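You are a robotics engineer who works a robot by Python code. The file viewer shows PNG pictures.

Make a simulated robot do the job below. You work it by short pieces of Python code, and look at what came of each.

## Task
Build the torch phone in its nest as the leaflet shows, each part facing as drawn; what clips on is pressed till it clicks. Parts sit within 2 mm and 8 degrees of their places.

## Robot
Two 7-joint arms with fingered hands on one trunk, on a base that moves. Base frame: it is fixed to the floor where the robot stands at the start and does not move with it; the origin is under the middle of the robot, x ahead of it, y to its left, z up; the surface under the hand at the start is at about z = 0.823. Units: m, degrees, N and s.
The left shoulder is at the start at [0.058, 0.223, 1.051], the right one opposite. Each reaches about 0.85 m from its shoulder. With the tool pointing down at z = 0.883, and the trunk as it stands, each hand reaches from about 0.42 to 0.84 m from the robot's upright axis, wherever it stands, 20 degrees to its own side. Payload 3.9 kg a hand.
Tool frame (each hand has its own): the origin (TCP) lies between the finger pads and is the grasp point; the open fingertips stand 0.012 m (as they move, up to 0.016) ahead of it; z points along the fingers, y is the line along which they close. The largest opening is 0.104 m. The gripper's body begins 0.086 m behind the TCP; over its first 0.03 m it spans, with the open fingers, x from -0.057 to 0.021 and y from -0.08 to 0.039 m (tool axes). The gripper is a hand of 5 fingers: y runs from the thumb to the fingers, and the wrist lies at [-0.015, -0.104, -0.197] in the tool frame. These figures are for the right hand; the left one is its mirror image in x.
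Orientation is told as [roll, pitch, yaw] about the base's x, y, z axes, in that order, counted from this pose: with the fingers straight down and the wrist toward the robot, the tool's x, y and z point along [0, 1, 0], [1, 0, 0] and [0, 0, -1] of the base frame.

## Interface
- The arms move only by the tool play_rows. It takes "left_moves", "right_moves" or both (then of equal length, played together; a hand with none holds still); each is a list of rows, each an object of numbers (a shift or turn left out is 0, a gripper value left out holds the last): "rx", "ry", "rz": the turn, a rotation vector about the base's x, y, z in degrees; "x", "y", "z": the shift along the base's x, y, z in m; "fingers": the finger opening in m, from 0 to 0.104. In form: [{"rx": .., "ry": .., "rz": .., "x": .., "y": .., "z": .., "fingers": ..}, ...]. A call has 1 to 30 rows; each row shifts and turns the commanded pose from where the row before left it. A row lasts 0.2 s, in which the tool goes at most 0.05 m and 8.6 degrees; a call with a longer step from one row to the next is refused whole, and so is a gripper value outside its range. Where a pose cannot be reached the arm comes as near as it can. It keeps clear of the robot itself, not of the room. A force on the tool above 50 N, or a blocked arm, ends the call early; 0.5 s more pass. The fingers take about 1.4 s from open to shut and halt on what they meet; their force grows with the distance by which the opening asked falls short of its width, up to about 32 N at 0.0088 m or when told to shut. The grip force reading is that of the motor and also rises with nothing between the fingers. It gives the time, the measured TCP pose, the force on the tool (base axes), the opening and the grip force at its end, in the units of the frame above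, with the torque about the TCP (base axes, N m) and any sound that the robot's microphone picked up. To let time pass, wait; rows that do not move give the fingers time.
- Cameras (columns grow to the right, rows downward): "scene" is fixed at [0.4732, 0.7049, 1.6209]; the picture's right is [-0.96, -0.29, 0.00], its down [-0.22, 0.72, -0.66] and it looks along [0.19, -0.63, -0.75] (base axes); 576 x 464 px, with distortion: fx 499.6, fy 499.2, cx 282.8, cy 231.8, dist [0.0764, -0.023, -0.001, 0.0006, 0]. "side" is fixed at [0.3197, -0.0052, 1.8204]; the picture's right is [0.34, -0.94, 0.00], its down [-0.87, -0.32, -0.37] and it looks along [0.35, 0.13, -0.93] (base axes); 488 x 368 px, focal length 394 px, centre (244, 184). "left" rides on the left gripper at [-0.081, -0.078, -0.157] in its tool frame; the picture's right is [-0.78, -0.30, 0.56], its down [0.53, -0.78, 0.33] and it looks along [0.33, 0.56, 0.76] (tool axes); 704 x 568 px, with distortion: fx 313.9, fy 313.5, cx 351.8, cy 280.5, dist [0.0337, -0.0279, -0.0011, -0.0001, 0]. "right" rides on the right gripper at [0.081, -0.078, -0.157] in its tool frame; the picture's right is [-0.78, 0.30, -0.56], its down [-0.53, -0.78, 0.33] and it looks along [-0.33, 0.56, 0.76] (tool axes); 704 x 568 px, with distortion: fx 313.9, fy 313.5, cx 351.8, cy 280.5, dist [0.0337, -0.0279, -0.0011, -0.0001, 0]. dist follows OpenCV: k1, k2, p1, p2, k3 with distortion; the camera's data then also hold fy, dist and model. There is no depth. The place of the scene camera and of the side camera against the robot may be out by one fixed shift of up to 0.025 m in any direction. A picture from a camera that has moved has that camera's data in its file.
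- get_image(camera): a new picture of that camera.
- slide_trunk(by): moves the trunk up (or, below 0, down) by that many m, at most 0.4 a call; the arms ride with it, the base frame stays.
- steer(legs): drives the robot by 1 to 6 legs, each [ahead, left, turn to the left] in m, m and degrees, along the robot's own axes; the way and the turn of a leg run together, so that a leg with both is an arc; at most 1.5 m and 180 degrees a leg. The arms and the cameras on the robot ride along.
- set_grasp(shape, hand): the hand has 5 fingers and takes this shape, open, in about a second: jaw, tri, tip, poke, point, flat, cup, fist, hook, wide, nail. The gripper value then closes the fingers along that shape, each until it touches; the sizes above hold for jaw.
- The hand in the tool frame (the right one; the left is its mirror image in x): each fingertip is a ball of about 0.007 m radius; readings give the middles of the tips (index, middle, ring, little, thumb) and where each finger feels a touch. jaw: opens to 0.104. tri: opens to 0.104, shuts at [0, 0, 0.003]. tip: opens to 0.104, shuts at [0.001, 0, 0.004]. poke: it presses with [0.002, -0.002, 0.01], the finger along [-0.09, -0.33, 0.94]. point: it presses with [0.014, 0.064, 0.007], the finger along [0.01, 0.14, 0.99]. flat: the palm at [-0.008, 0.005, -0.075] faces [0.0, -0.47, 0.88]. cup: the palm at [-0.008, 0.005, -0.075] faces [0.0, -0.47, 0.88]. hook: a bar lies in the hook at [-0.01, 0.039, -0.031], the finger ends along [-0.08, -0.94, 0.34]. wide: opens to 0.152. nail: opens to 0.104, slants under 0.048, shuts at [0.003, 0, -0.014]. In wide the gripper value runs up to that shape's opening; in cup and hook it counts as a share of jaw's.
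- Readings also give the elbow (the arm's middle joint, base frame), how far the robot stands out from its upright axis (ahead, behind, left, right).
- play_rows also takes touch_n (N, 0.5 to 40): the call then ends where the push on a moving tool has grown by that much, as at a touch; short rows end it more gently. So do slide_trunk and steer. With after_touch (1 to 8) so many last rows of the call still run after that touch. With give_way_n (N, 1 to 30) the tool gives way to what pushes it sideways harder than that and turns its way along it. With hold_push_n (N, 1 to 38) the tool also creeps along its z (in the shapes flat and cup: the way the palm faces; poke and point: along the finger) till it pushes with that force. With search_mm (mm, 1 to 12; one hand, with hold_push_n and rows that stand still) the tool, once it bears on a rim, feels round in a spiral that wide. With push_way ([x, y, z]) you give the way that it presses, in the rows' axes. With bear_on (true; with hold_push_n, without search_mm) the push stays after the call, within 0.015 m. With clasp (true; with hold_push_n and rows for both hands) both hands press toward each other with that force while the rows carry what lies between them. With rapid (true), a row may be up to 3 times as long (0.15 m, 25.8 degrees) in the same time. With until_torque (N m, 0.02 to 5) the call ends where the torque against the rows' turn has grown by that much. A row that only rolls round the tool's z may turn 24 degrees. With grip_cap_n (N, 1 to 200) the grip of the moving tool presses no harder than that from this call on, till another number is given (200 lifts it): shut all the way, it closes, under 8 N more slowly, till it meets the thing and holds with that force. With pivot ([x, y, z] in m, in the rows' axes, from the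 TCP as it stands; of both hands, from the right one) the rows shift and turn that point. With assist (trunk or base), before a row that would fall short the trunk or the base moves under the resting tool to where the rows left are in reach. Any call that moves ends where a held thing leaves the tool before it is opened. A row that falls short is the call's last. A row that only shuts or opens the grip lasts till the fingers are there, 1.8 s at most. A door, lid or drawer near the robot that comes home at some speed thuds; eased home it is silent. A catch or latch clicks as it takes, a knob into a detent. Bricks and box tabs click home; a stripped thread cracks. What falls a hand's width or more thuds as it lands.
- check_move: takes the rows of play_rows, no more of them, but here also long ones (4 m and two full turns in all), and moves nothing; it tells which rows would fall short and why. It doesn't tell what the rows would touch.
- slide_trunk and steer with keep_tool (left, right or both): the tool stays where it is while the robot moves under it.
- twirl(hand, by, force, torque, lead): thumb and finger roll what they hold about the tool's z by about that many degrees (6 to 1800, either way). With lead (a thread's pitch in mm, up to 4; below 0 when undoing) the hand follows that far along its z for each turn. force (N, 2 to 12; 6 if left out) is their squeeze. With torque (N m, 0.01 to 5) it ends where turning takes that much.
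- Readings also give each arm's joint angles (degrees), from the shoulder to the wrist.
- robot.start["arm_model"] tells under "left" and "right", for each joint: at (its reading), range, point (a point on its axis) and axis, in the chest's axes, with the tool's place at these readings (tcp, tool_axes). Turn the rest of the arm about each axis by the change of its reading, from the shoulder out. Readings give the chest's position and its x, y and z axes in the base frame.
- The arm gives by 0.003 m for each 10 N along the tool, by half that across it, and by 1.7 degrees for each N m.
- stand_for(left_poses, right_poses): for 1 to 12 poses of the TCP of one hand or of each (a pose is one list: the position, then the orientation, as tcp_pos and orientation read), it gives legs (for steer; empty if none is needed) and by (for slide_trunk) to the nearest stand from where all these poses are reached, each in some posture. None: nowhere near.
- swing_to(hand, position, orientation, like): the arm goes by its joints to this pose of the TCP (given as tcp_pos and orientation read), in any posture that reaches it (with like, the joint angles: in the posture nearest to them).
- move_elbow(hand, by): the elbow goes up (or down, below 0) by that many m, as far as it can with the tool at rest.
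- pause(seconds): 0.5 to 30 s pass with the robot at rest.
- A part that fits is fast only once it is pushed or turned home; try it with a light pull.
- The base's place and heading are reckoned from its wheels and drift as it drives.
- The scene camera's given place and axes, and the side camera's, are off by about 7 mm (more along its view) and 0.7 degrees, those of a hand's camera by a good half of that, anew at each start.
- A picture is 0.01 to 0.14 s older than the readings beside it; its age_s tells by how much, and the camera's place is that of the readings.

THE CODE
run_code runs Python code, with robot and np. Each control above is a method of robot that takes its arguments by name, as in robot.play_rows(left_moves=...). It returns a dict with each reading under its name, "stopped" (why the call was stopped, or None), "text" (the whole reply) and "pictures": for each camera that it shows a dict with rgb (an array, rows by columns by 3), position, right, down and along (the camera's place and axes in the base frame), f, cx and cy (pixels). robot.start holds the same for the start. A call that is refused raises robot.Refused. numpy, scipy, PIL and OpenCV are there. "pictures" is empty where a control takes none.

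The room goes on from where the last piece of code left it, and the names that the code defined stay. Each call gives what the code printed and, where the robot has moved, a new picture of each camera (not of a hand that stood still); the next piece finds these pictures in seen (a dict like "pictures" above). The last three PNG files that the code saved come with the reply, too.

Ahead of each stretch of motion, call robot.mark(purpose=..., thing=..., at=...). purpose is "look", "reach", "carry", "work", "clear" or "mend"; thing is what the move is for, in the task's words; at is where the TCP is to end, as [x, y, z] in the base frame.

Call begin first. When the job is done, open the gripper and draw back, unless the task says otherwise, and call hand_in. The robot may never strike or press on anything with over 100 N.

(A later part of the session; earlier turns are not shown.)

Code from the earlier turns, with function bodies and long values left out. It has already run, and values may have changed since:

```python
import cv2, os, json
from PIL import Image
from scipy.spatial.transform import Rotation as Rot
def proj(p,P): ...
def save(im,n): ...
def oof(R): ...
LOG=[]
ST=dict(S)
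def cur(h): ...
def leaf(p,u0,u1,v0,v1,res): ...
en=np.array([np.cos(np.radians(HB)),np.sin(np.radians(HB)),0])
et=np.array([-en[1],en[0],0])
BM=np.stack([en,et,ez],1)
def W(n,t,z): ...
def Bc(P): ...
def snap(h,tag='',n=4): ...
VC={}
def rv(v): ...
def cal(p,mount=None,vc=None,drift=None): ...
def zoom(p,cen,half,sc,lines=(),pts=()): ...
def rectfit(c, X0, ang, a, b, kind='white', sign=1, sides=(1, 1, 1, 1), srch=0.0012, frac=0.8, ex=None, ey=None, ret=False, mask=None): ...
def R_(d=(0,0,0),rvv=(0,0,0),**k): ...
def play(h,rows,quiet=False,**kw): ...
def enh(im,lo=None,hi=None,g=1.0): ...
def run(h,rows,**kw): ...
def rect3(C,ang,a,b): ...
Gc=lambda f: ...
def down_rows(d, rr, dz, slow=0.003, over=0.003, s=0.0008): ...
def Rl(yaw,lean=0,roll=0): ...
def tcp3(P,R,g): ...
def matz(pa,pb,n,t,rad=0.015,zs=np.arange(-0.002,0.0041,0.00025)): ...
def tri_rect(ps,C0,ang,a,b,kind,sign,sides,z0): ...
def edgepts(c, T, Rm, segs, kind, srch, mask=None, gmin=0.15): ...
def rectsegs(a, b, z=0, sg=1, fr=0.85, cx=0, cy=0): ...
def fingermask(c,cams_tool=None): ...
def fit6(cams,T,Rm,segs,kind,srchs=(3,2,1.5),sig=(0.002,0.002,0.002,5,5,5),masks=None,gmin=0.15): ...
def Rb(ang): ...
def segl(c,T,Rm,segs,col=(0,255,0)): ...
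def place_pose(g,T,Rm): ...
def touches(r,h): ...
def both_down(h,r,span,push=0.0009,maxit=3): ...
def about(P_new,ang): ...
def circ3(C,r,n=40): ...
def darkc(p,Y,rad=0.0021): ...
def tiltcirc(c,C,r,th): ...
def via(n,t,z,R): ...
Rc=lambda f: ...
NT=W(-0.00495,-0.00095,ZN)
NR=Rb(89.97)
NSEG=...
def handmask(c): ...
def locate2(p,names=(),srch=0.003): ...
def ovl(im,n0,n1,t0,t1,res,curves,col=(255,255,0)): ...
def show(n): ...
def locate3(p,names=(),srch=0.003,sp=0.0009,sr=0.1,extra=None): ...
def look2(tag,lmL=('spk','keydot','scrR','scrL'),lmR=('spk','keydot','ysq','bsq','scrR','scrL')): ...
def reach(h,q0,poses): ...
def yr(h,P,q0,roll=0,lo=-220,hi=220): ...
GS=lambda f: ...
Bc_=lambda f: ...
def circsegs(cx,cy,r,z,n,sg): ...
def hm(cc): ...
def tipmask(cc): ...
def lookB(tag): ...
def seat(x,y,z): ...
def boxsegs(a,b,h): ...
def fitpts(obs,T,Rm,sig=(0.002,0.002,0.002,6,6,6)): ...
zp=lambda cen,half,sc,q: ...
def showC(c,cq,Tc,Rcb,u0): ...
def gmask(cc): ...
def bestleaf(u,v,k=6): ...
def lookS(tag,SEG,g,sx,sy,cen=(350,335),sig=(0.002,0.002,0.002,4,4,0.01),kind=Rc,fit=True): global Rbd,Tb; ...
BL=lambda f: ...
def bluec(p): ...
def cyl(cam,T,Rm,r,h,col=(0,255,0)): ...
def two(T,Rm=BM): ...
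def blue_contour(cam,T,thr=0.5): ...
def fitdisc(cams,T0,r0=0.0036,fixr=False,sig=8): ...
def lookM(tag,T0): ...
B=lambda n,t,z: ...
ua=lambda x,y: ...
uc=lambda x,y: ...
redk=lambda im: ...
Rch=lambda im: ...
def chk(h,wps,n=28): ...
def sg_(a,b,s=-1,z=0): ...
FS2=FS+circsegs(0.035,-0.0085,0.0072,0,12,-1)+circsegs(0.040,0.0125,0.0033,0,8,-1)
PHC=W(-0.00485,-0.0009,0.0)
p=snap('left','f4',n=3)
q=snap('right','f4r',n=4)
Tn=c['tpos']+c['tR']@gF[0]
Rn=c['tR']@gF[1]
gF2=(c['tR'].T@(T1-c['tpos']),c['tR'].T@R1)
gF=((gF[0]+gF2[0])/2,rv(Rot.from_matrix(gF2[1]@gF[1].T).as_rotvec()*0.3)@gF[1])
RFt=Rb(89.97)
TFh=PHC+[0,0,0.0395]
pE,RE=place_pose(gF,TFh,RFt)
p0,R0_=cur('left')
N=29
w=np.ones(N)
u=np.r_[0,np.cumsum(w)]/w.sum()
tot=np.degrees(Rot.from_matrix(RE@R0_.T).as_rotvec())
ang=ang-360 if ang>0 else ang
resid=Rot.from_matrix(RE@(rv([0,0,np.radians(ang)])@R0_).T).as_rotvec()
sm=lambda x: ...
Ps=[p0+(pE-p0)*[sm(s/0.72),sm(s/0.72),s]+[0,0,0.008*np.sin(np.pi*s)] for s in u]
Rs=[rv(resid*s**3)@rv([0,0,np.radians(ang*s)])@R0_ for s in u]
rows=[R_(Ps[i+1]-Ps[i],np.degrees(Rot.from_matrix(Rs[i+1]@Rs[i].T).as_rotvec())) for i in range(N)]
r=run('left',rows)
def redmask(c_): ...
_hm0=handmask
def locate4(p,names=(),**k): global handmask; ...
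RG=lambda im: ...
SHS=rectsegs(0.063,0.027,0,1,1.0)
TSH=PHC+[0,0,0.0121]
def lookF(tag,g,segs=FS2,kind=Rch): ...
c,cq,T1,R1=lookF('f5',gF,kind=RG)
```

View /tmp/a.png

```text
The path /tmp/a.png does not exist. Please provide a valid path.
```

View /workdir/runs/start0/a.png

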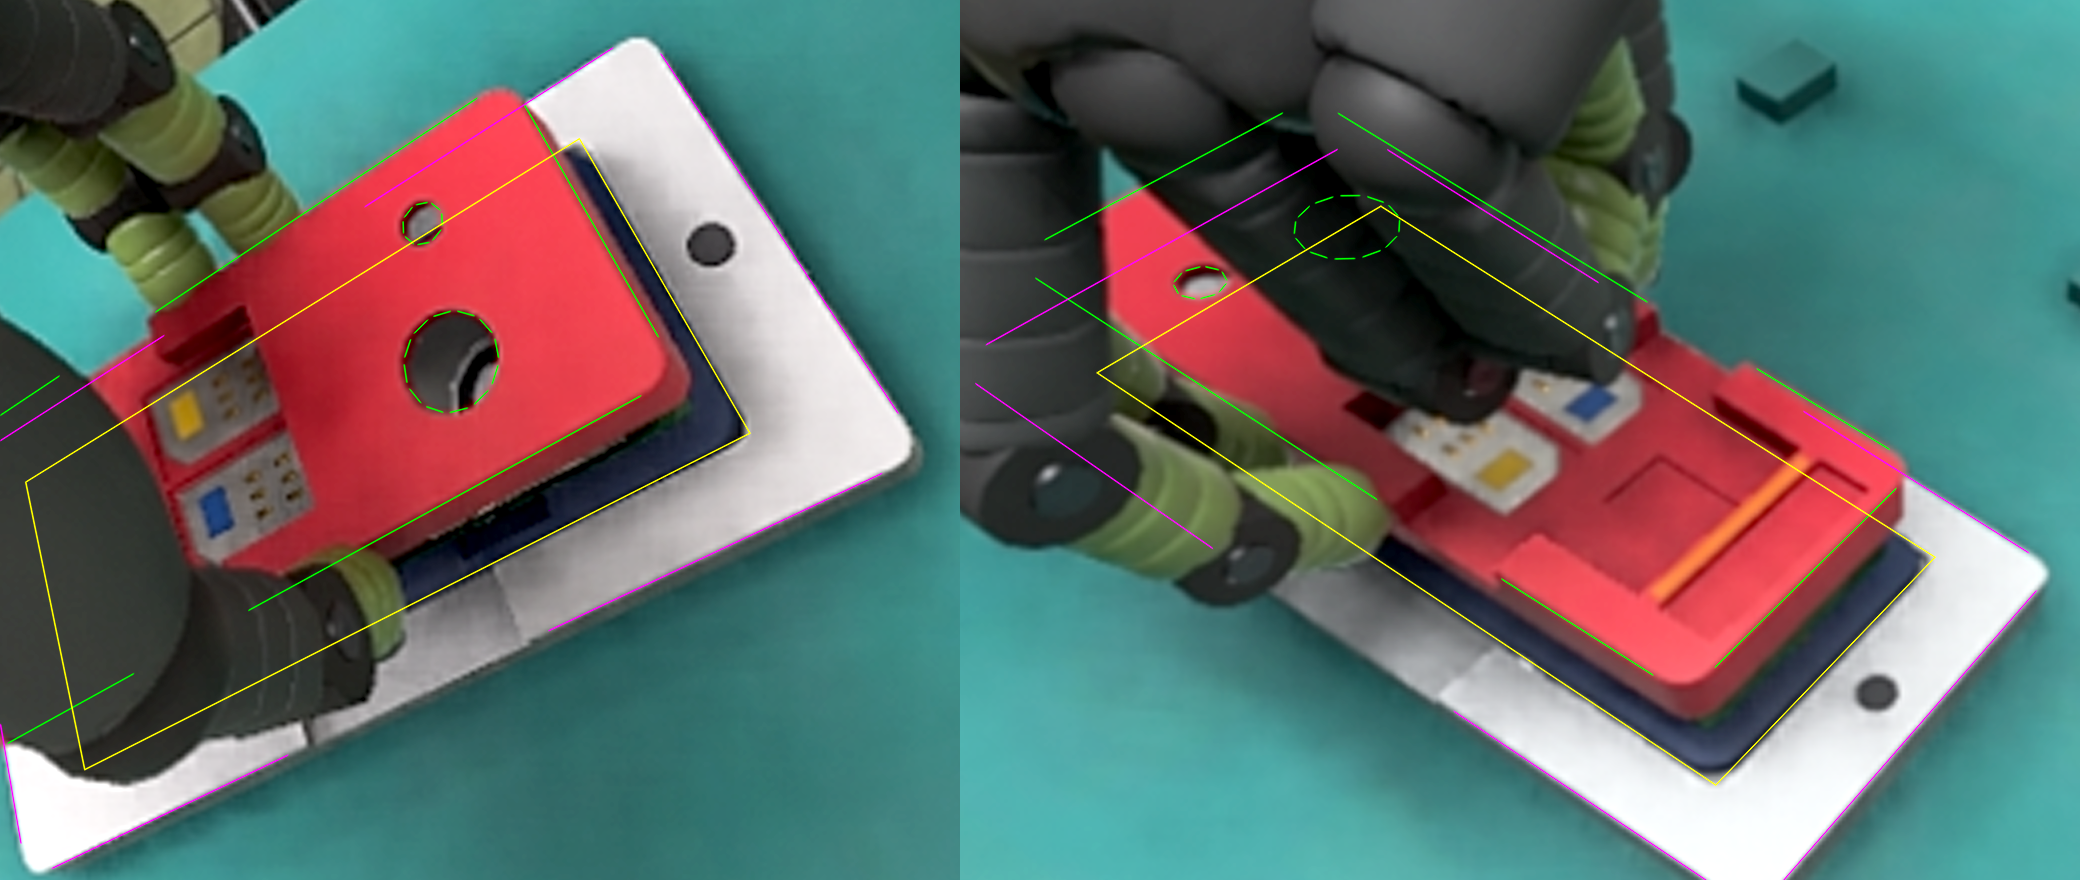

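```python
SH2=rectsegs(0.063,0.027,0,-1,0.85)
cs=[cal(LOG[i]) for i in range(len(LOG)) if LOG[i]['tag'] in ('f1','f1r','f2')]
for o in (rectfit(cc,PHC+[0,0,0.0115],90,0.063,0.027,kind=Rch,sign=-1,srch=0.0015,mask=redmask(cc)|gmask(cc)|_hm0(cc)) for cc in [c,cq]+cs): print(o['b'],o['ang'],o['size'],o['n'],o['rms'])
```

```text
[-4.55 -0.61 11.5 ] 90.0 [126.    54.14] [72, 3, 0, 85] 0.24
[-4.73 -0.73 11.5 ] 89.93 [127.13  54.4 ] [2, 91, 72, 46] 0.38
[-4.59 -0.43 11.5 ] 89.9 [126.  54.] [58, 0, 0, 99] 0.05
[-4.73 -0.58 11.5 ] 89.93 [127.15  54.6 ] [65, 169, 72, 169] 0.18
[-4.59 -0.39 11.5 ] 89.9 [126.  54.] [48, 0, 0, 93] 0.05
at 253 s; pictures: none, as the robot has not moved
```

```python
PHC=W(-0.0048,-0.0008,0); RFt=Rb(89.95); TSH=PHC+[0,0,0.0121]
def corr_rows(c,T1,R1,Tt,Rt_):
    dR=Rt_@R1.T; pN=Tt+dR@(c['tpos']-T1); return pN-c['tpos'],np.degrees(Rot.from_matrix(dR).as_rotvec())
d,rr=corr_rows(c,T1,R1,PHC+[0,0,0.0300],RFt); print(BM.T@d*1000,rr)
rows=[R_([d[0]*0.6,d[1]*0.6,d[2]*0.2],rr*0.6),R_([d[0]*0.4,d[1]*0.4,d[2]*0.3],rr*0.4),R_([0,0,d[2]*0.3]),R_([0,0,d[2]*0.2])]
r=run('left',rows,touch_n=3)
_save0=save
def save(im,n):
    if im.shape[1]>1800: im=cv2.resize(im,(1800,int(im.shape[0]*1800/im.shape[1])),interpolation=cv2.INTER_AREA)
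    Image.fromarray(im).save(n)
gF=(c['tR'].T@(T1-c['tpos']),c['tR'].T@R1)
c,cq,T1,R1=lookF('f6',gF,kind=RG)
```

```text
[ 1.0901 -0.5286 -8.7006] [ 0.0984 -0.2992 -0.7469]
t=254.3 stopped=None
 left p=[0.6341, 0.1009, 0.8546] o=[-0.4, 0.1, 157.2] F=[0.0, 0.8, -0.6] T=[0.01, 0.01, -0.04] gap=0.0442 gf=12.2 q=[104.6, -7.5, -104.8, 33.0, 129.3, -114.4, -137.3]
 left_touch: [[-0.0093, 0.0238, 0.0039], [0.0091, 0.0254, 0.0037], -, -, [0.0006, -0.027, 0.0031]] | left joints allow a turn about the tool's z of: [30.0, -130.0]
 bench [-6.2  4.9 31.6] tips [[-8.8, 29.1, 3.3], [-0.1, -31.3, 3.0]]
locate3 ['scrL'] 173 [-0.64  0.21  0.29  0.    0.03  0.01] sd [0.07 0.05 0.2 ] lm res [0.5 0.4] tcp [-5.54  5.32 32.58]
locate3 ['scrR'] 139 [ 1.29  0.74  0.29 -0.    0.   -0.02] sd [0.17 0.09 0.33] lm res [0.4 0.3] tcp [  -0.24 -146.89   35.58]
rigid [-4.46 -0.34 31.05] [-0.31 -0.05 89.99]
 fit [-4.31 -0.58 31.4 ] rot(n,t,z) [-0.7 -0.6 89.2] pts [[44, 42, 0, 0, 0, 52, 2, 2, 2, 3, 3, 3, 2, 2, 2, 3, 3, 3, 2, 2, 2, 2, 2, 2, 2, 2], [5, 23, 28, 41, 25, 2, 0, 0, 0, 0, 0, 0, 0, 0, 0, 0, 0, 0, 2, 2, 2, 2, 1, 0, 0, 1]] med 0.09 sd [0.06 0.06 0.1  0.19 0.23 0.06]
at 254 s; pictures: scene, left, side, a.png
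```

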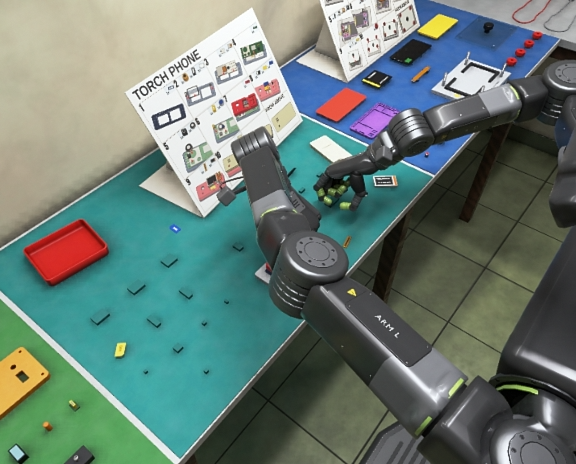

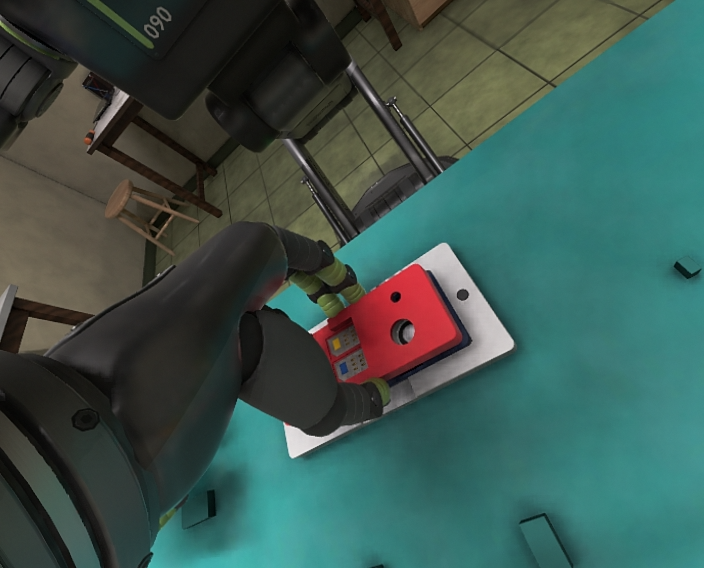

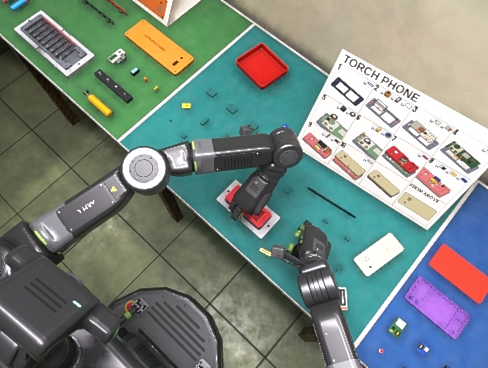

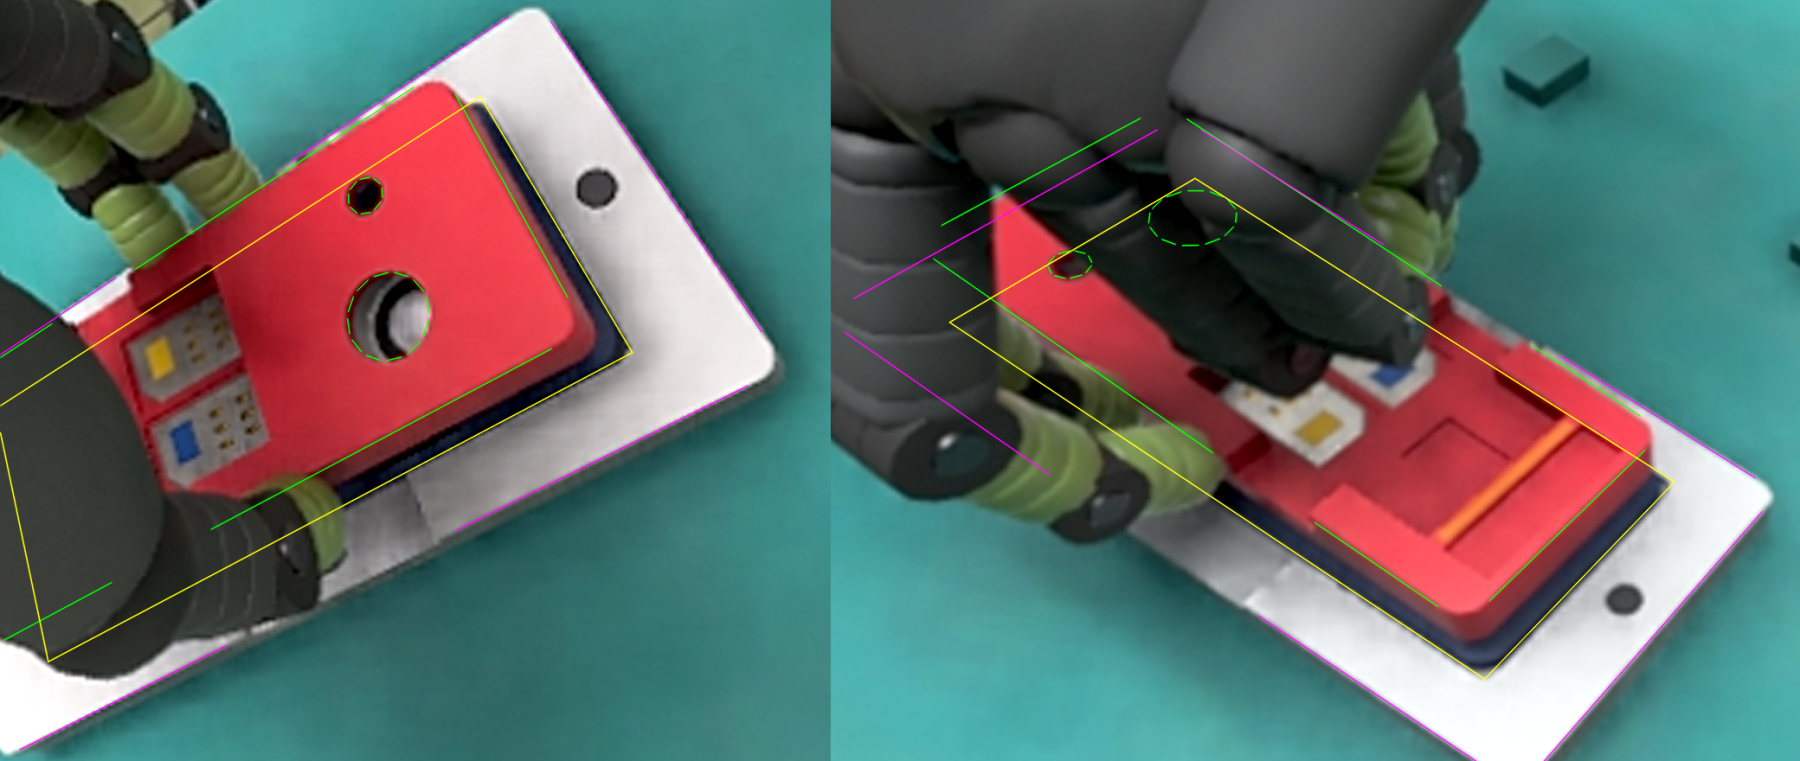

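```python
d,rr=corr_rows(c,T1,R1,PHC+[0,0,0.0270],RFt); rr=rr*0.8; print(BM.T@d*1000,rr)
rows=[R_([d[0]*0.6,d[1]*0.6,d[2]*0.2],rr*0.6),R_([d[0]*0.4,d[1]*0.4,d[2]*0.2],rr*0.4)]+[R_([0,0,d[2]*0.2])]*3
r=run('left',rows,touch_n=2.5)
gF=(c['tR'].T@(T1-c['tpos']),c['tR'].T@R1)
c,cq,T1,R1=lookF('f7',gF,kind=RG)
```

```text
[-0.5611 -0.2242 -4.4495] [-0.2676  0.7016  0.6385]
t=256.4 stopped=stopped in row 5 (left hand): the force on the tool changed by as much as was asked; the commanded pose now lies on the row's line, as far along as the tool got
 left p=[0.6331, 0.0991, 0.8505] o=[0.3, -0.3, 157.7] F=[0.3, -0.1, 0.4] T=[-0.02, -0.01, 0.0] gap=0.039 gf=12.2 q=[103.9, -7.3, -104.3, 32.6, 129.4, -114.1, -137.4]
 left_touch: [[-0.0093, 0.0251, 0.0041], [0.0082, 0.0256, 0.0054], -, -, [0.0004, -0.0257, 0.0029]] | left joints allow a turn about the tool's z of: [30.0, -130.0] | stopped in row 5 (left hand): the force on the tool changed by as much as was asked; the commanded pose now lies on the row's line, as far along as the tool got
 bench [-6.5  2.8 27.5] tips [[-8.7, 26.0, 3.7], [0.6, -27.7, 3.0]]
locate3 ['scrL'] 181 [-0.14  0.09  0.37 -0.01  0.05 -0.06] sd [0.07 0.05 0.18] lm res [0.6 0.4] tcp [-6.08  4.24 28.41]
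locate3 ['scrR'] 175 [ 1.58  0.73  0.42 -0.12  0.05  0.12] sd [0.13 0.09 0.3 ] lm res [0.4 0.4] tcp [  -0.02 -146.8    35.6 ]
rigid [-4.81 -1.67 27.3 ] [-0.15  0.23 89.62]
 fit [-5.14 -1.95 27.39] rot(n,t,z) [-0.6 -0.5 89.9] pts [[44, 39, 0, 0, 0, 49, 2, 2, 2, 3, 3, 3, 2, 2, 2, 3, 3, 3, 2, 2, 2, 2, 2, 2, 2, 2], [3, 0, 28, 41, 24, 2, 0, 0, 0, 0, 0, 0, 0, 0, 0, 0, 0, 0, 2, 2, 2, 2, 2, 0, 0, 2]] med 0.1 sd [0.07 0.06 0.1  0.18 0.23 0.07]
at 256 s; pictures: scene, left, side, a.png
```

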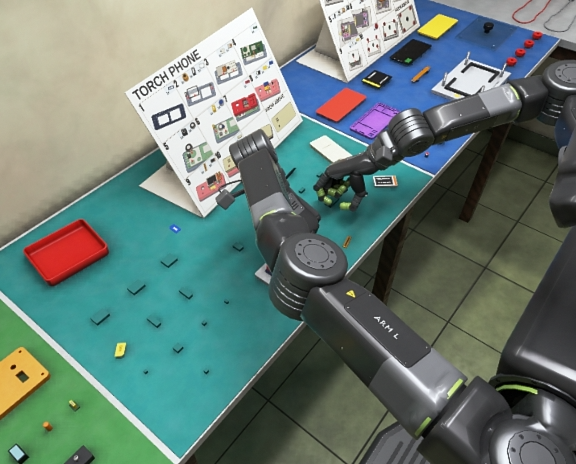

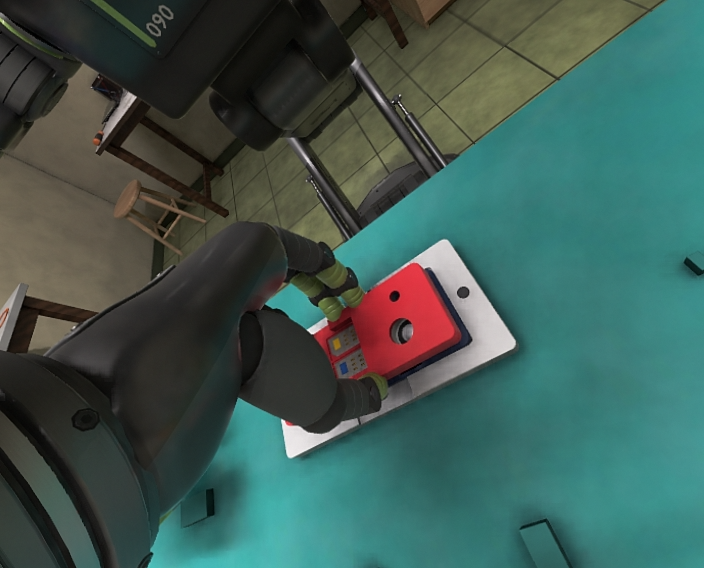

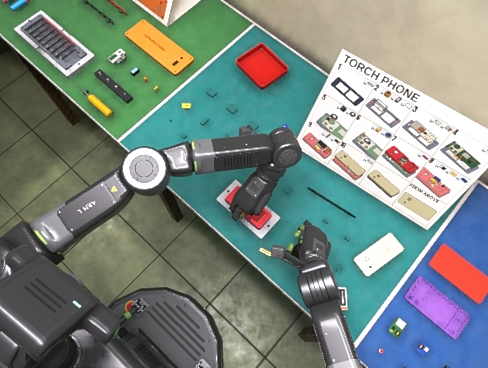

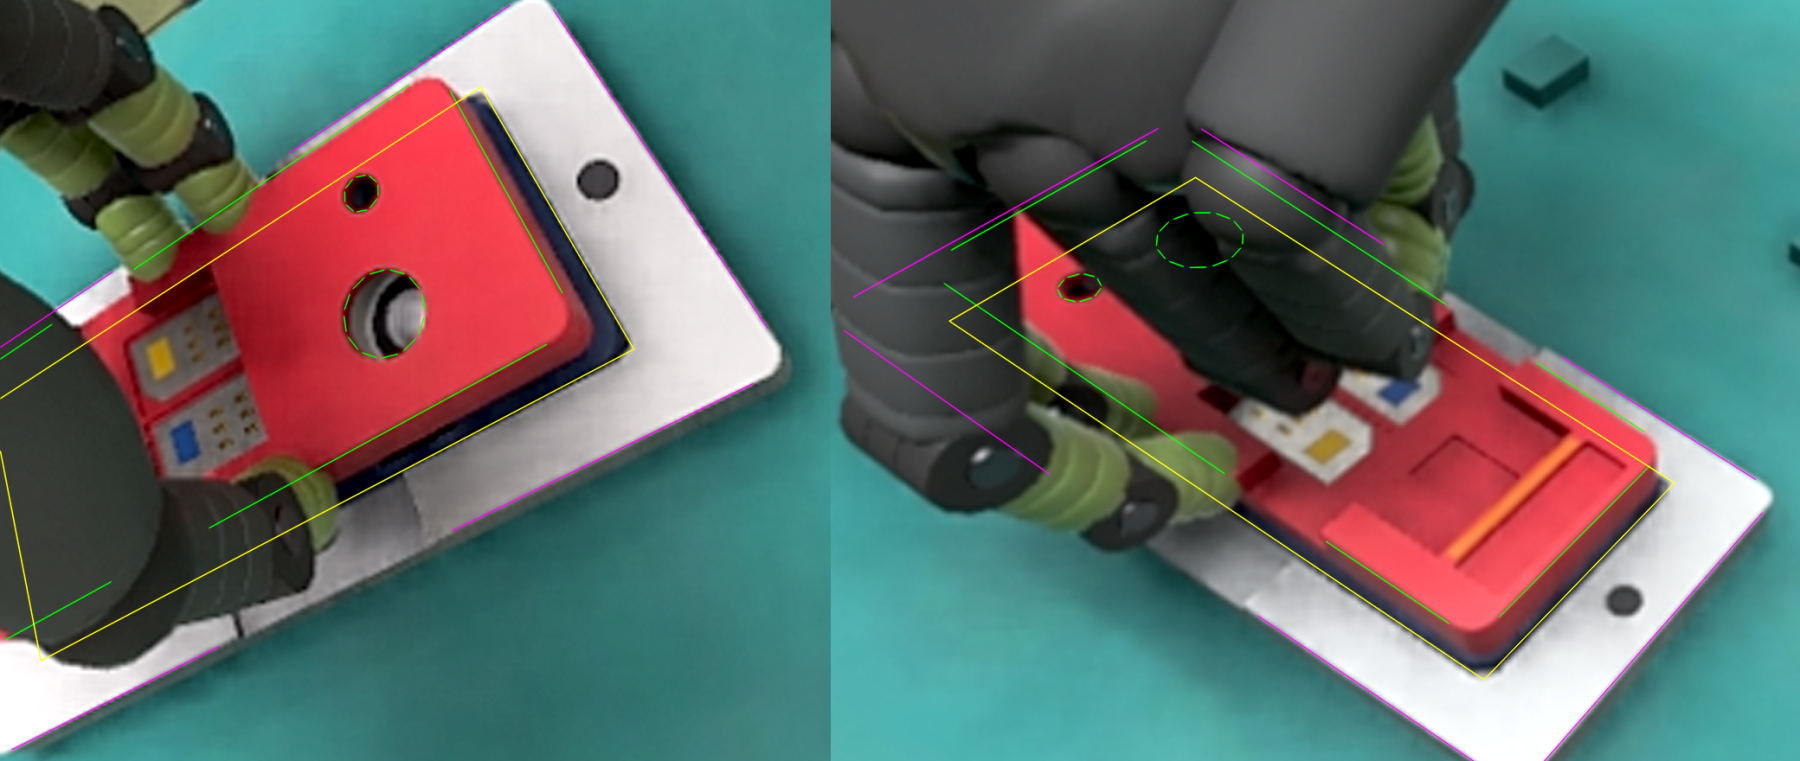

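```python
d=B(0.3,1.0,0.0)
r=play('left',[R_(d*0.5),R_(d*0.5),R_(),R_(),R_()],grip_cap_n=6); print(np.array(ST['left_fingertips'])*1000)
gF=(c['tR'].T@(T1-c['tpos']),c['tR'].T@R1)
c,cq,T1,R1=lookF('f8',gF,kind=RG)
```

```text
t=257.6 stopped=None
 left p=[0.6346, 0.1012, 0.8508] o=[0.3, -0.3, 157.8] F=[-0.3, -0.8, -1.0] T=[0.0, 0.03, 0.02] gap=0.0397 gf=6.0 q=[103.9, -6.9, -104.2, 33.3, 129.4, -114.0, -137.2]
 left_touch: [[-0.0092, 0.0239, 0.0037], [0.0088, 0.0243, 0.0037], -, -, [-0.0003, -0.0275, 0.0039]] | left joints allow a turn about the tool's z of: [30.0, -130.0]
 bench [-5.9  5.4 27.8] tips [[-8.7, 26.0, 3.7], [-0.4, -29.2, 2.2]]
[[ -8.7  26.    3.7]
 [  8.4  25.9   3.9]
 [ 25.   -3.7 -65.8]
 [ 36.8  -5.4 -71. ]
 [ -0.4 -29.2   2.2]]
locate3 ['scrL'] 183 [-0.51 -0.26 -0.41 -0.04  0.04 -0.08] sd [0.06 0.04 0.17] lm res [0.6 0.4] tcp [-6.34  5.6  28.22]
locate3 ['scrR'] 177 [1.45 0.76 0.36 0.01 0.04 0.05] sd [0.12 0.08 0.29] lm res [0.3 0.4] tcp [  -0.14 -146.93   35.71]
rigid [-5.4  -0.58 27.2 ] [-0.56 -0.5  89.9 ]
 fit [-5.19 -0.64 27.08] rot(n,t,z) [-0.7 -0.2 89.9] pts [[44, 40, 0, 0, 0, 50, 2, 2, 2, 3, 3, 3, 2, 2, 2, 3, 3, 3, 2, 2, 2, 2, 2, 2, 2, 2], [4, 1, 28, 41, 24, 1, 0, 0, 0, 0, 0, 0, 0, 0, 0, 0, 0, 0, 2, 2, 2, 2, 2, 0, 0, 2]] med 0.1 sd [0.07 0.06 0.11 0.18 0.24 0.07]
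at 258 s; pictures: scene, side, a.png
```

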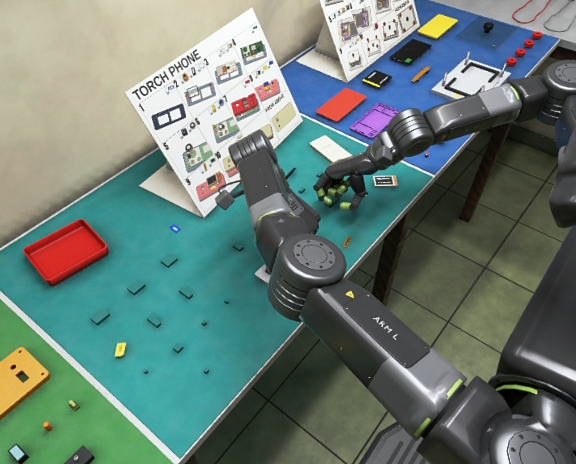

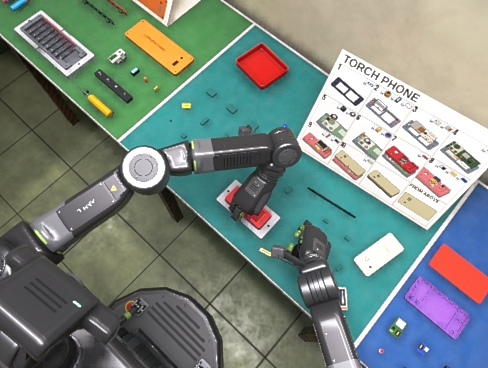

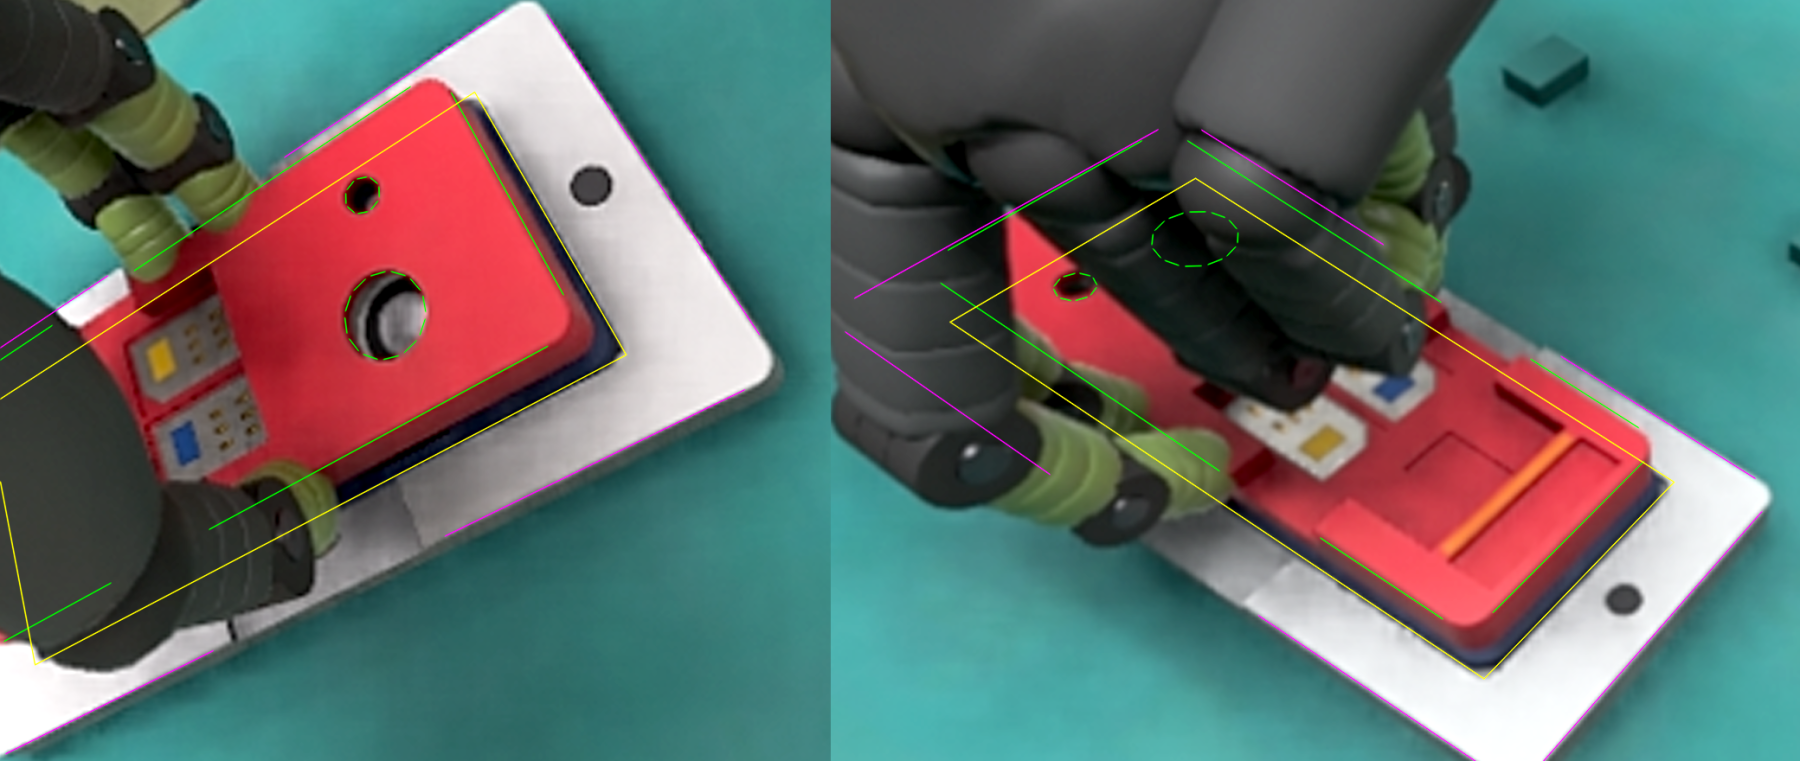

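```python
robot.mark(purpose='work',thing='mid-frame',at=[float(v) for v in cur('left')[0]-[0,0,0.0035]])
r=play('left',[R_(B(0.3,-0.1,-0.5))]+[R_([0,0,-0.0006])]*10,touch_n=4); print(np.array(ST['left_fingertips'])*1000, r.get('heard'))
gF=(c['tR'].T@(T1-c['tpos']),c['tR'].T@R1)
c,cq,T1,R1=lookF('f9',gF,kind=RG)
```

```text
t=260.2 stopped=stopped in row 10 (left hand): the force on the tool changed by as much as was asked; the commanded pose now lies on the row's line, as far along as the tool got
 left p=[0.6326, 0.1014, 0.8475] o=[0.3, -0.4, 157.8] F=[-0.3, -0.8, 0.6] T=[0.0, 0.05, -0.01] gap=0.0385 gf=6.2 q=[103.5, -7.0, -104.1, 33.1, 129.0, -113.9, -137.3]
 left_touch: [[-0.0088, 0.0239, 0.004], [0.0095, 0.0242, 0.0041], -, -, [0.0, -0.0269, 0.0031]] | left joints allow a turn about the tool's z of: [30.0, -130.0] | heard: snap | stopped in row 10 (left hand): the force on the tool changed by as much as was asked; the commanded pose now lies on the row's line, as far along as the tool got
 bench [-7.8  4.8 24.5] tips [[-8.7, 26.0, 3.7], [0.5, -28.7, 3.5]]
[[ -8.7  26.    3.7]
 [  8.4  25.9   3.9]
 [ 25.   -3.7 -65.8]
 [ 36.8  -5.4 -71. ]
 [  0.5 -28.7   3.5]] snap
locate3 ['scrL'] 219 [ 0.94 -0.25  0.42 -0.04  0.06 -0.08] sd [0.06 0.04 0.15] lm res [0.6 0.5] tcp [-6.39  5.48 25.08]
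locate3 ['scrR'] 161 [ 1.26  0.75  0.4   0.   -0.01 -0.02] sd [0.15 0.09 0.29] lm res [0.4 0.3] tcp [  -0.29 -146.88   35.58]
rigid [-5.24 -0.76 23.93] [-0.61 -0.26 89.88]
 fit [-5.09 -0.87 24.09] rot(n,t,z) [-0.3  0.4 89.7] pts [[44, 40, 0, 0, 0, 50, 2, 2, 2, 3, 3, 3, 2, 2, 2, 3, 3, 3, 2, 2, 2, 2, 2, 2, 2, 2], [3, 1, 27, 40, 24, 2, 0, 0, 0, 0, 0, 0, 0, 0, 0, 0, 0, 0, 2, 2, 2, 2, 2, 0, 0, 1]] med 0.09 sd [0.08 0.06 0.11 0.18 0.25 0.08]
at 260 s; pictures: scene, left, side, a.png
```

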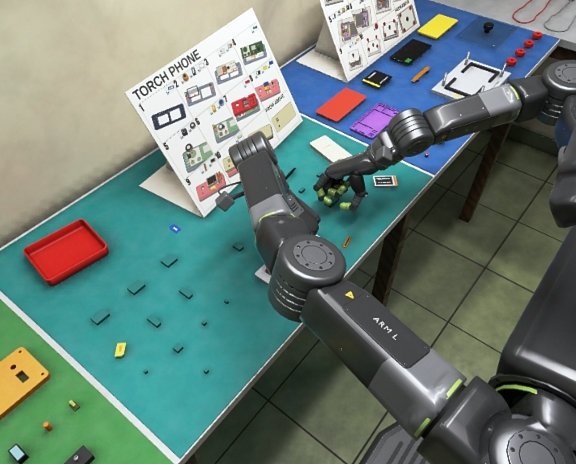

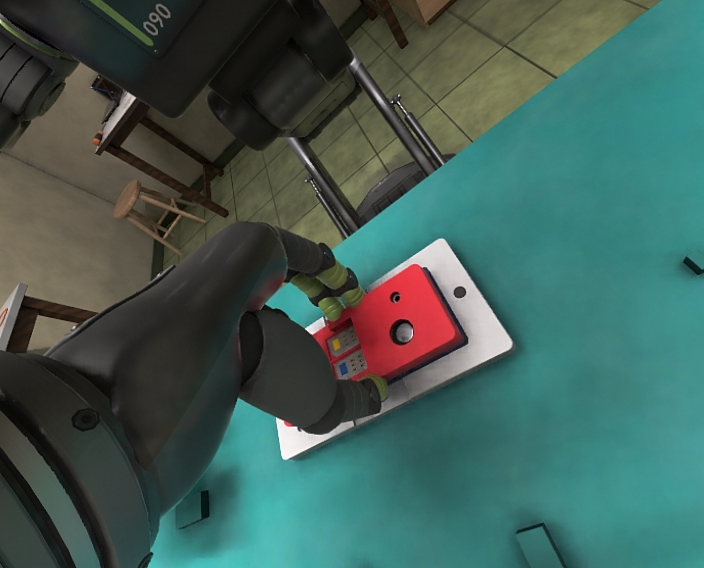

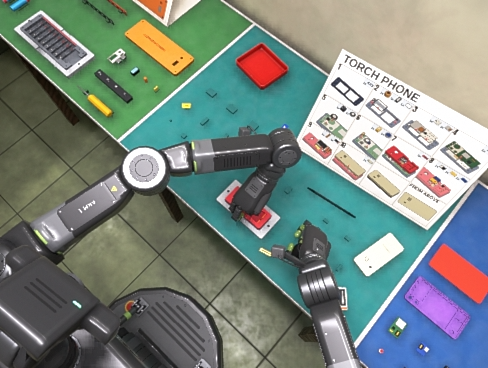

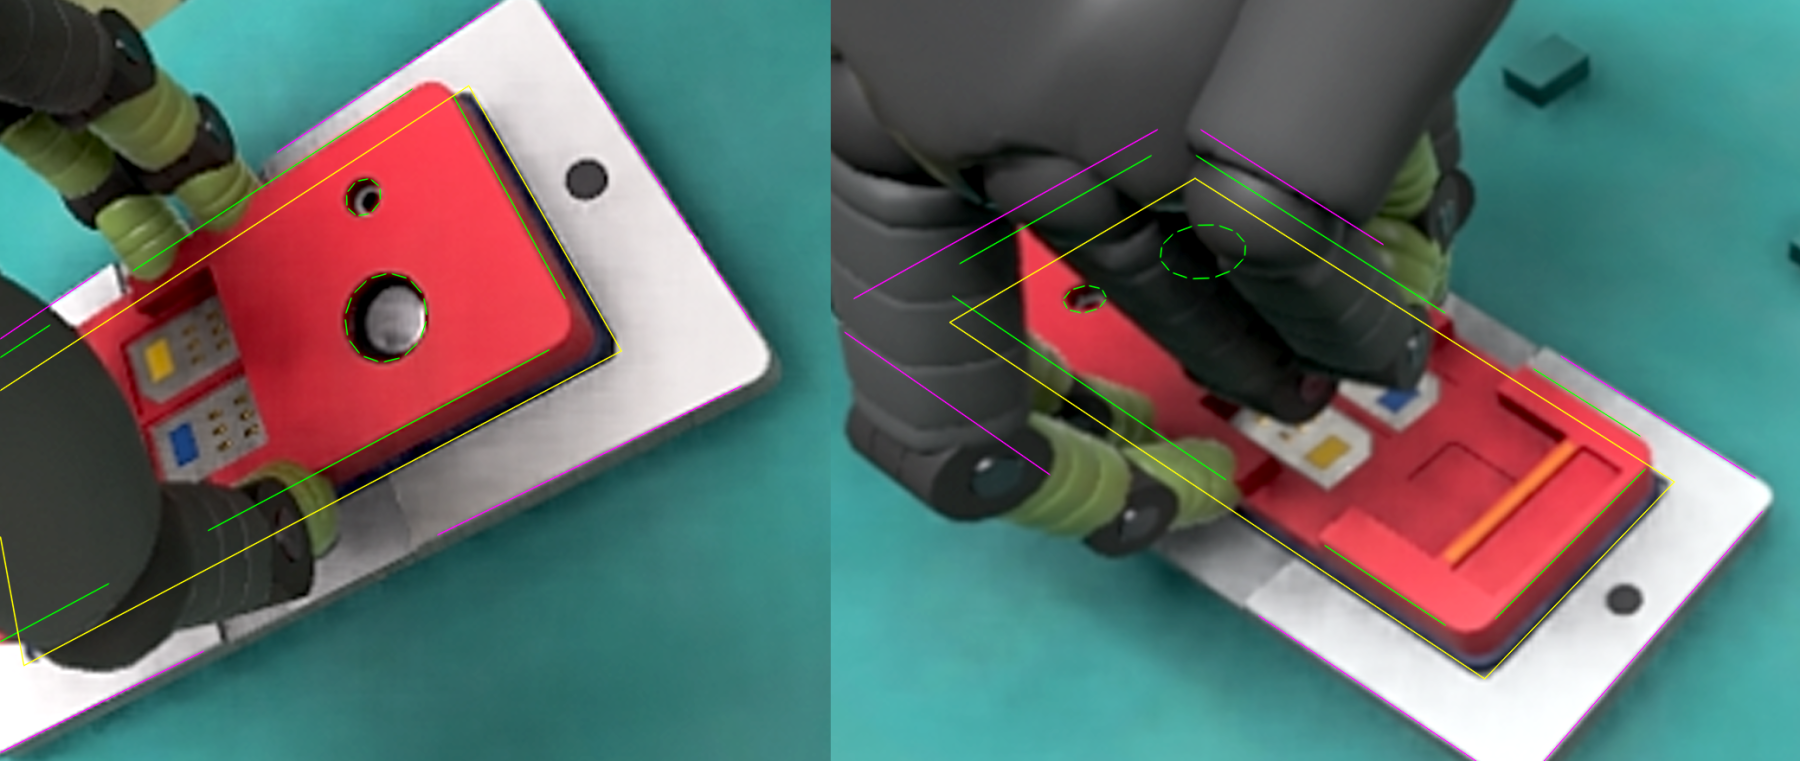

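```python
r=play('left',[R_([0,0,-0.0006])]*7,touch_n=8); print(np.array(ST['left_fingertips'])*1000, r.get('heard'))
c,cq,T1,R1=lookF('f10',gF,kind=RG)
```

```text
t=261.9 stopped=None
 left p=[0.6337, 0.1008, 0.8469] o=[0.5, -0.6, 157.5] F=[-0.5, 0.2, 7.3] T=[0.01, 0.06, -0.01] gap=0.039 gf=6.2 q=[102.1, -7.3, -100.3, 31.9, 125.1, -115.1, -137.2]
 left_touch: [[-0.0087, 0.0242, 0.0041], [0.0084, 0.0238, 0.0054], -, -, [0.0008, -0.028, 0.0029]] | left joints allow a turn about the tool's z of: [30.0, -120.0]
 bench [-6.6  4.6 23.9] tips [[-8.7, 26.0, 3.7], [0.1, -28.8, 3.2]]
[[ -8.7  26.    3.7]
 [  8.4  25.9   3.9]
 [ 25.   -3.7 -65.8]
 [ 36.8  -5.4 -71. ]
 [  0.1 -28.8   3.2]] None
locate3 ['scrL'] 218 [ 0.2  -0.18  0.43  0.03  0.04  0.05] sd [0.06 0.04 0.14] lm res [0.6 0.5] tcp [-6.22  5.08 24.15]
locate3 ['scrR'] 164 [ 1.24  0.73  0.39  0.01 -0.01 -0.04] sd [0.14 0.09 0.29] lm res [0.4 0.3] tcp [  -0.65 -146.88   35.74]
rigid [-5.07 -1.16 23.01] [-0.5  -0.17 89.85]
 fit [-4.82 -1.15 23.99] rot(n,t,z) [-0.3  0.3 89.7] pts [[44, 40, 0, 0, 0, 50, 2, 2, 2, 3, 3, 3, 2, 2, 3, 3, 3, 3, 2, 2, 2, 2, 2, 2, 2, 2], [1, 1, 27, 40, 24, 1, 0, 0, 0, 0, 0, 0, 0, 0, 0, 0, 0, 0, 2, 2, 2, 2, 2, 0, 0, 1]] med 0.08 sd [0.09 0.07 0.11 0.22 0.26 0.08]
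at 262 s; pictures: scene, side, a.png
```

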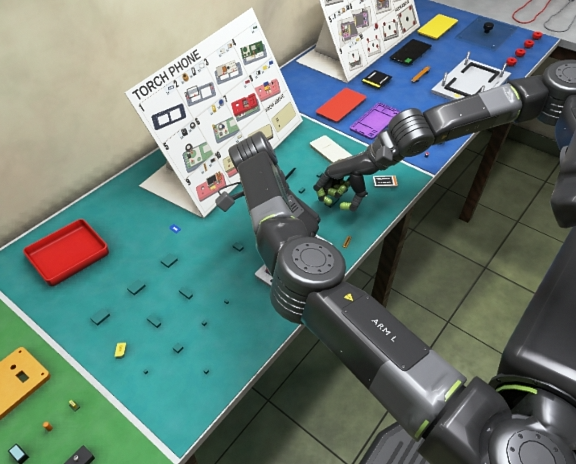

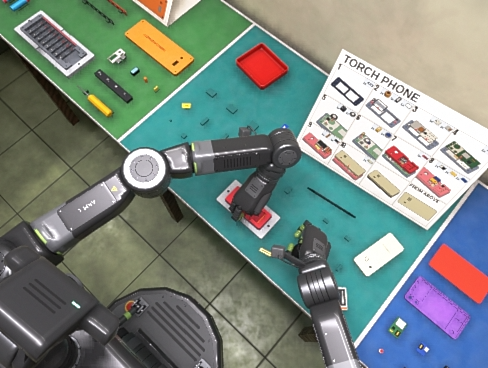

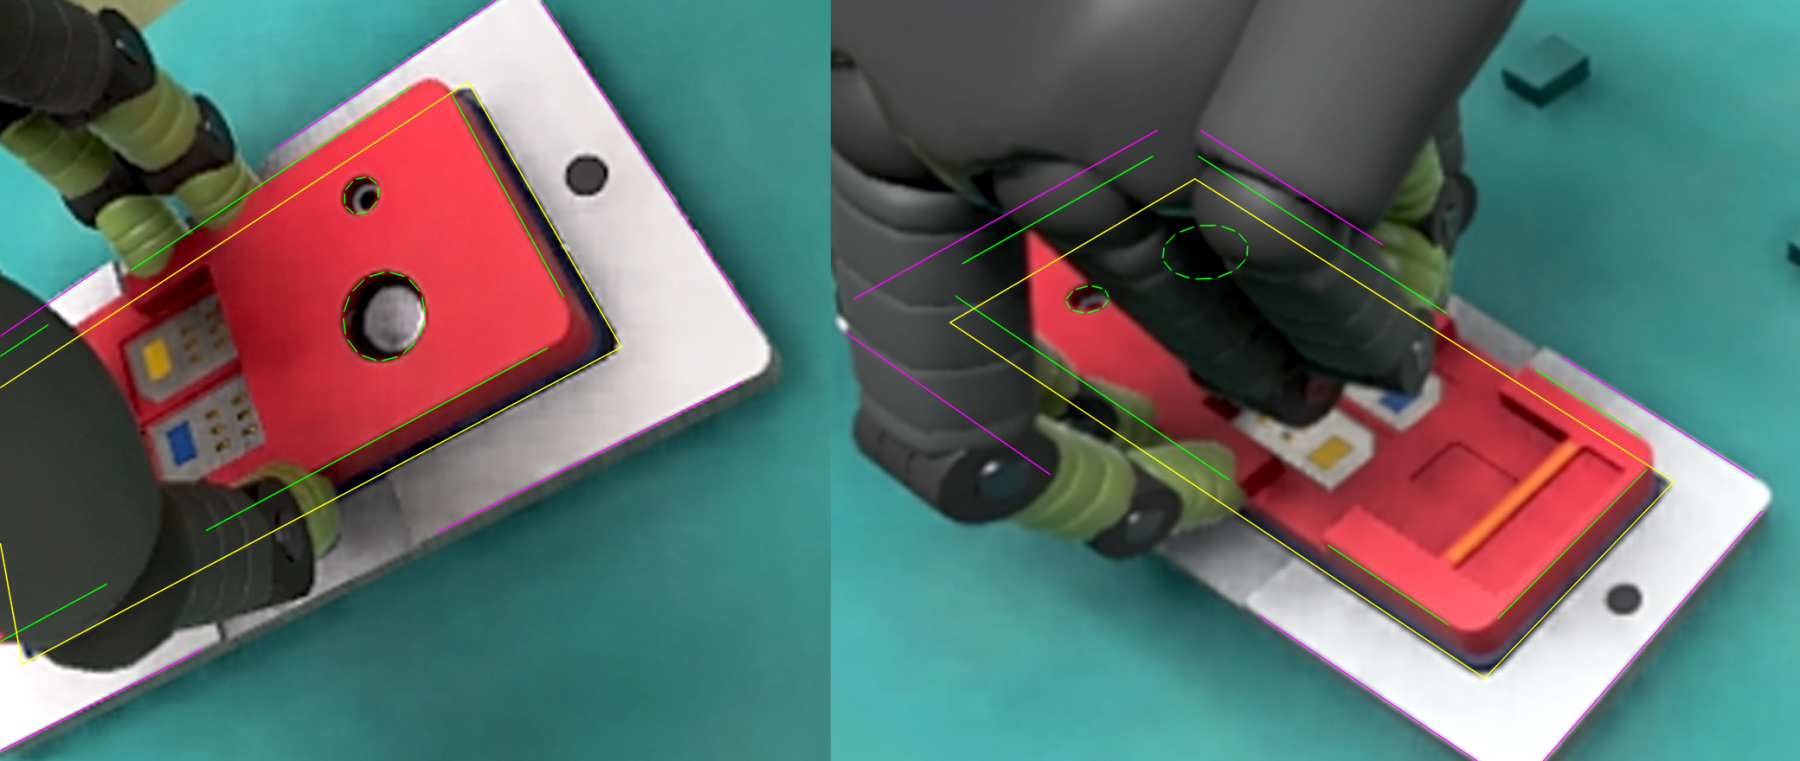

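```python
bl=bestleaf(0.365,0.16,8); print([x[:3] for x in bl])
ims=[leaf(x[3],0.31,0.42,0.11,0.205,0.000125) for x in bl[:1]]+[leaf(bl[3][3],0.31,0.42,0.11,0.205,0.000125)]
save(np.hstack(ims),'a.png')
def bestviews(P,k=6,test=None):
    cand=[]
    for p in LOG:
        if not p.get('cam'): continue
        try: cc=cal(p)
        except Exception: continue
        if (P-cc['position'])@cc['along']<0.05: continue
        u=proj(cc,P)
        if 25<u[0]<680 and 25<u[1]<543:
            a=abs(np.cross(proj(cc,P+en*0.001)-u,proj(cc,P+et*0.001)-u))**0.5
            pa_=cc['rgb'][int(u[1])-14:int(u[1])+14,int(u[0])-14:int(u[0])+14].astype(int)
            if test is None or test(pa_)>15: cand.append((round(float(a),2),p['id'],p['tag'],p['id'] in VC))
    cand.sort(reverse=True); return cand[:k]
PY=W(0.111,0.351,0.007); PBL=W(0.247,0.087,0.001)
print(bestviews(PY,8,lambda a:((a[...,0]-a[...,2])>80).sum())); print(bestviews(PBL,8,lambda a:((a[...,2]-a[...,1])>40).sum()))
```

```text
[(np.float64(1.59), 3, 'leafR'), (np.float64(1.59), 3, 'leafR'), (np.float64(1.37), 89, 'brd1'), (np.float64(1.32), 4, 'obs'), (np.float64(1.32), 22, 'win1'), (np.float64(1.32), 25, 'win3'), (np.float64(1.32), 26, 'x'), (np.float64(1.32), 32, 'win8')]
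[(1.26, 55, 'mic7', True), (1.09, 9, 'mic2', True), (0.98, 6, 'premic', True), (0.95, 12, 'ear3', False), (0.95, 11, 'ear2', True), (0.94, 10, 'ear1', True), (0.88, 42, 'win16', True), (0.85, 40, 'win15', True)]
[(1.3, 81, 'key2', True), (1.27, 79, 'key1', True), (1.21, 124, 'spk3', True), (1.21, 123, 'spk2', False), (1.18, 121, 'spk1', True), (0.96, 175, 'f3', True), (0.95, 174, 'f2', True), (0.94, 94, 'brd6', True)]
at 262 s; pictures: a.png
```

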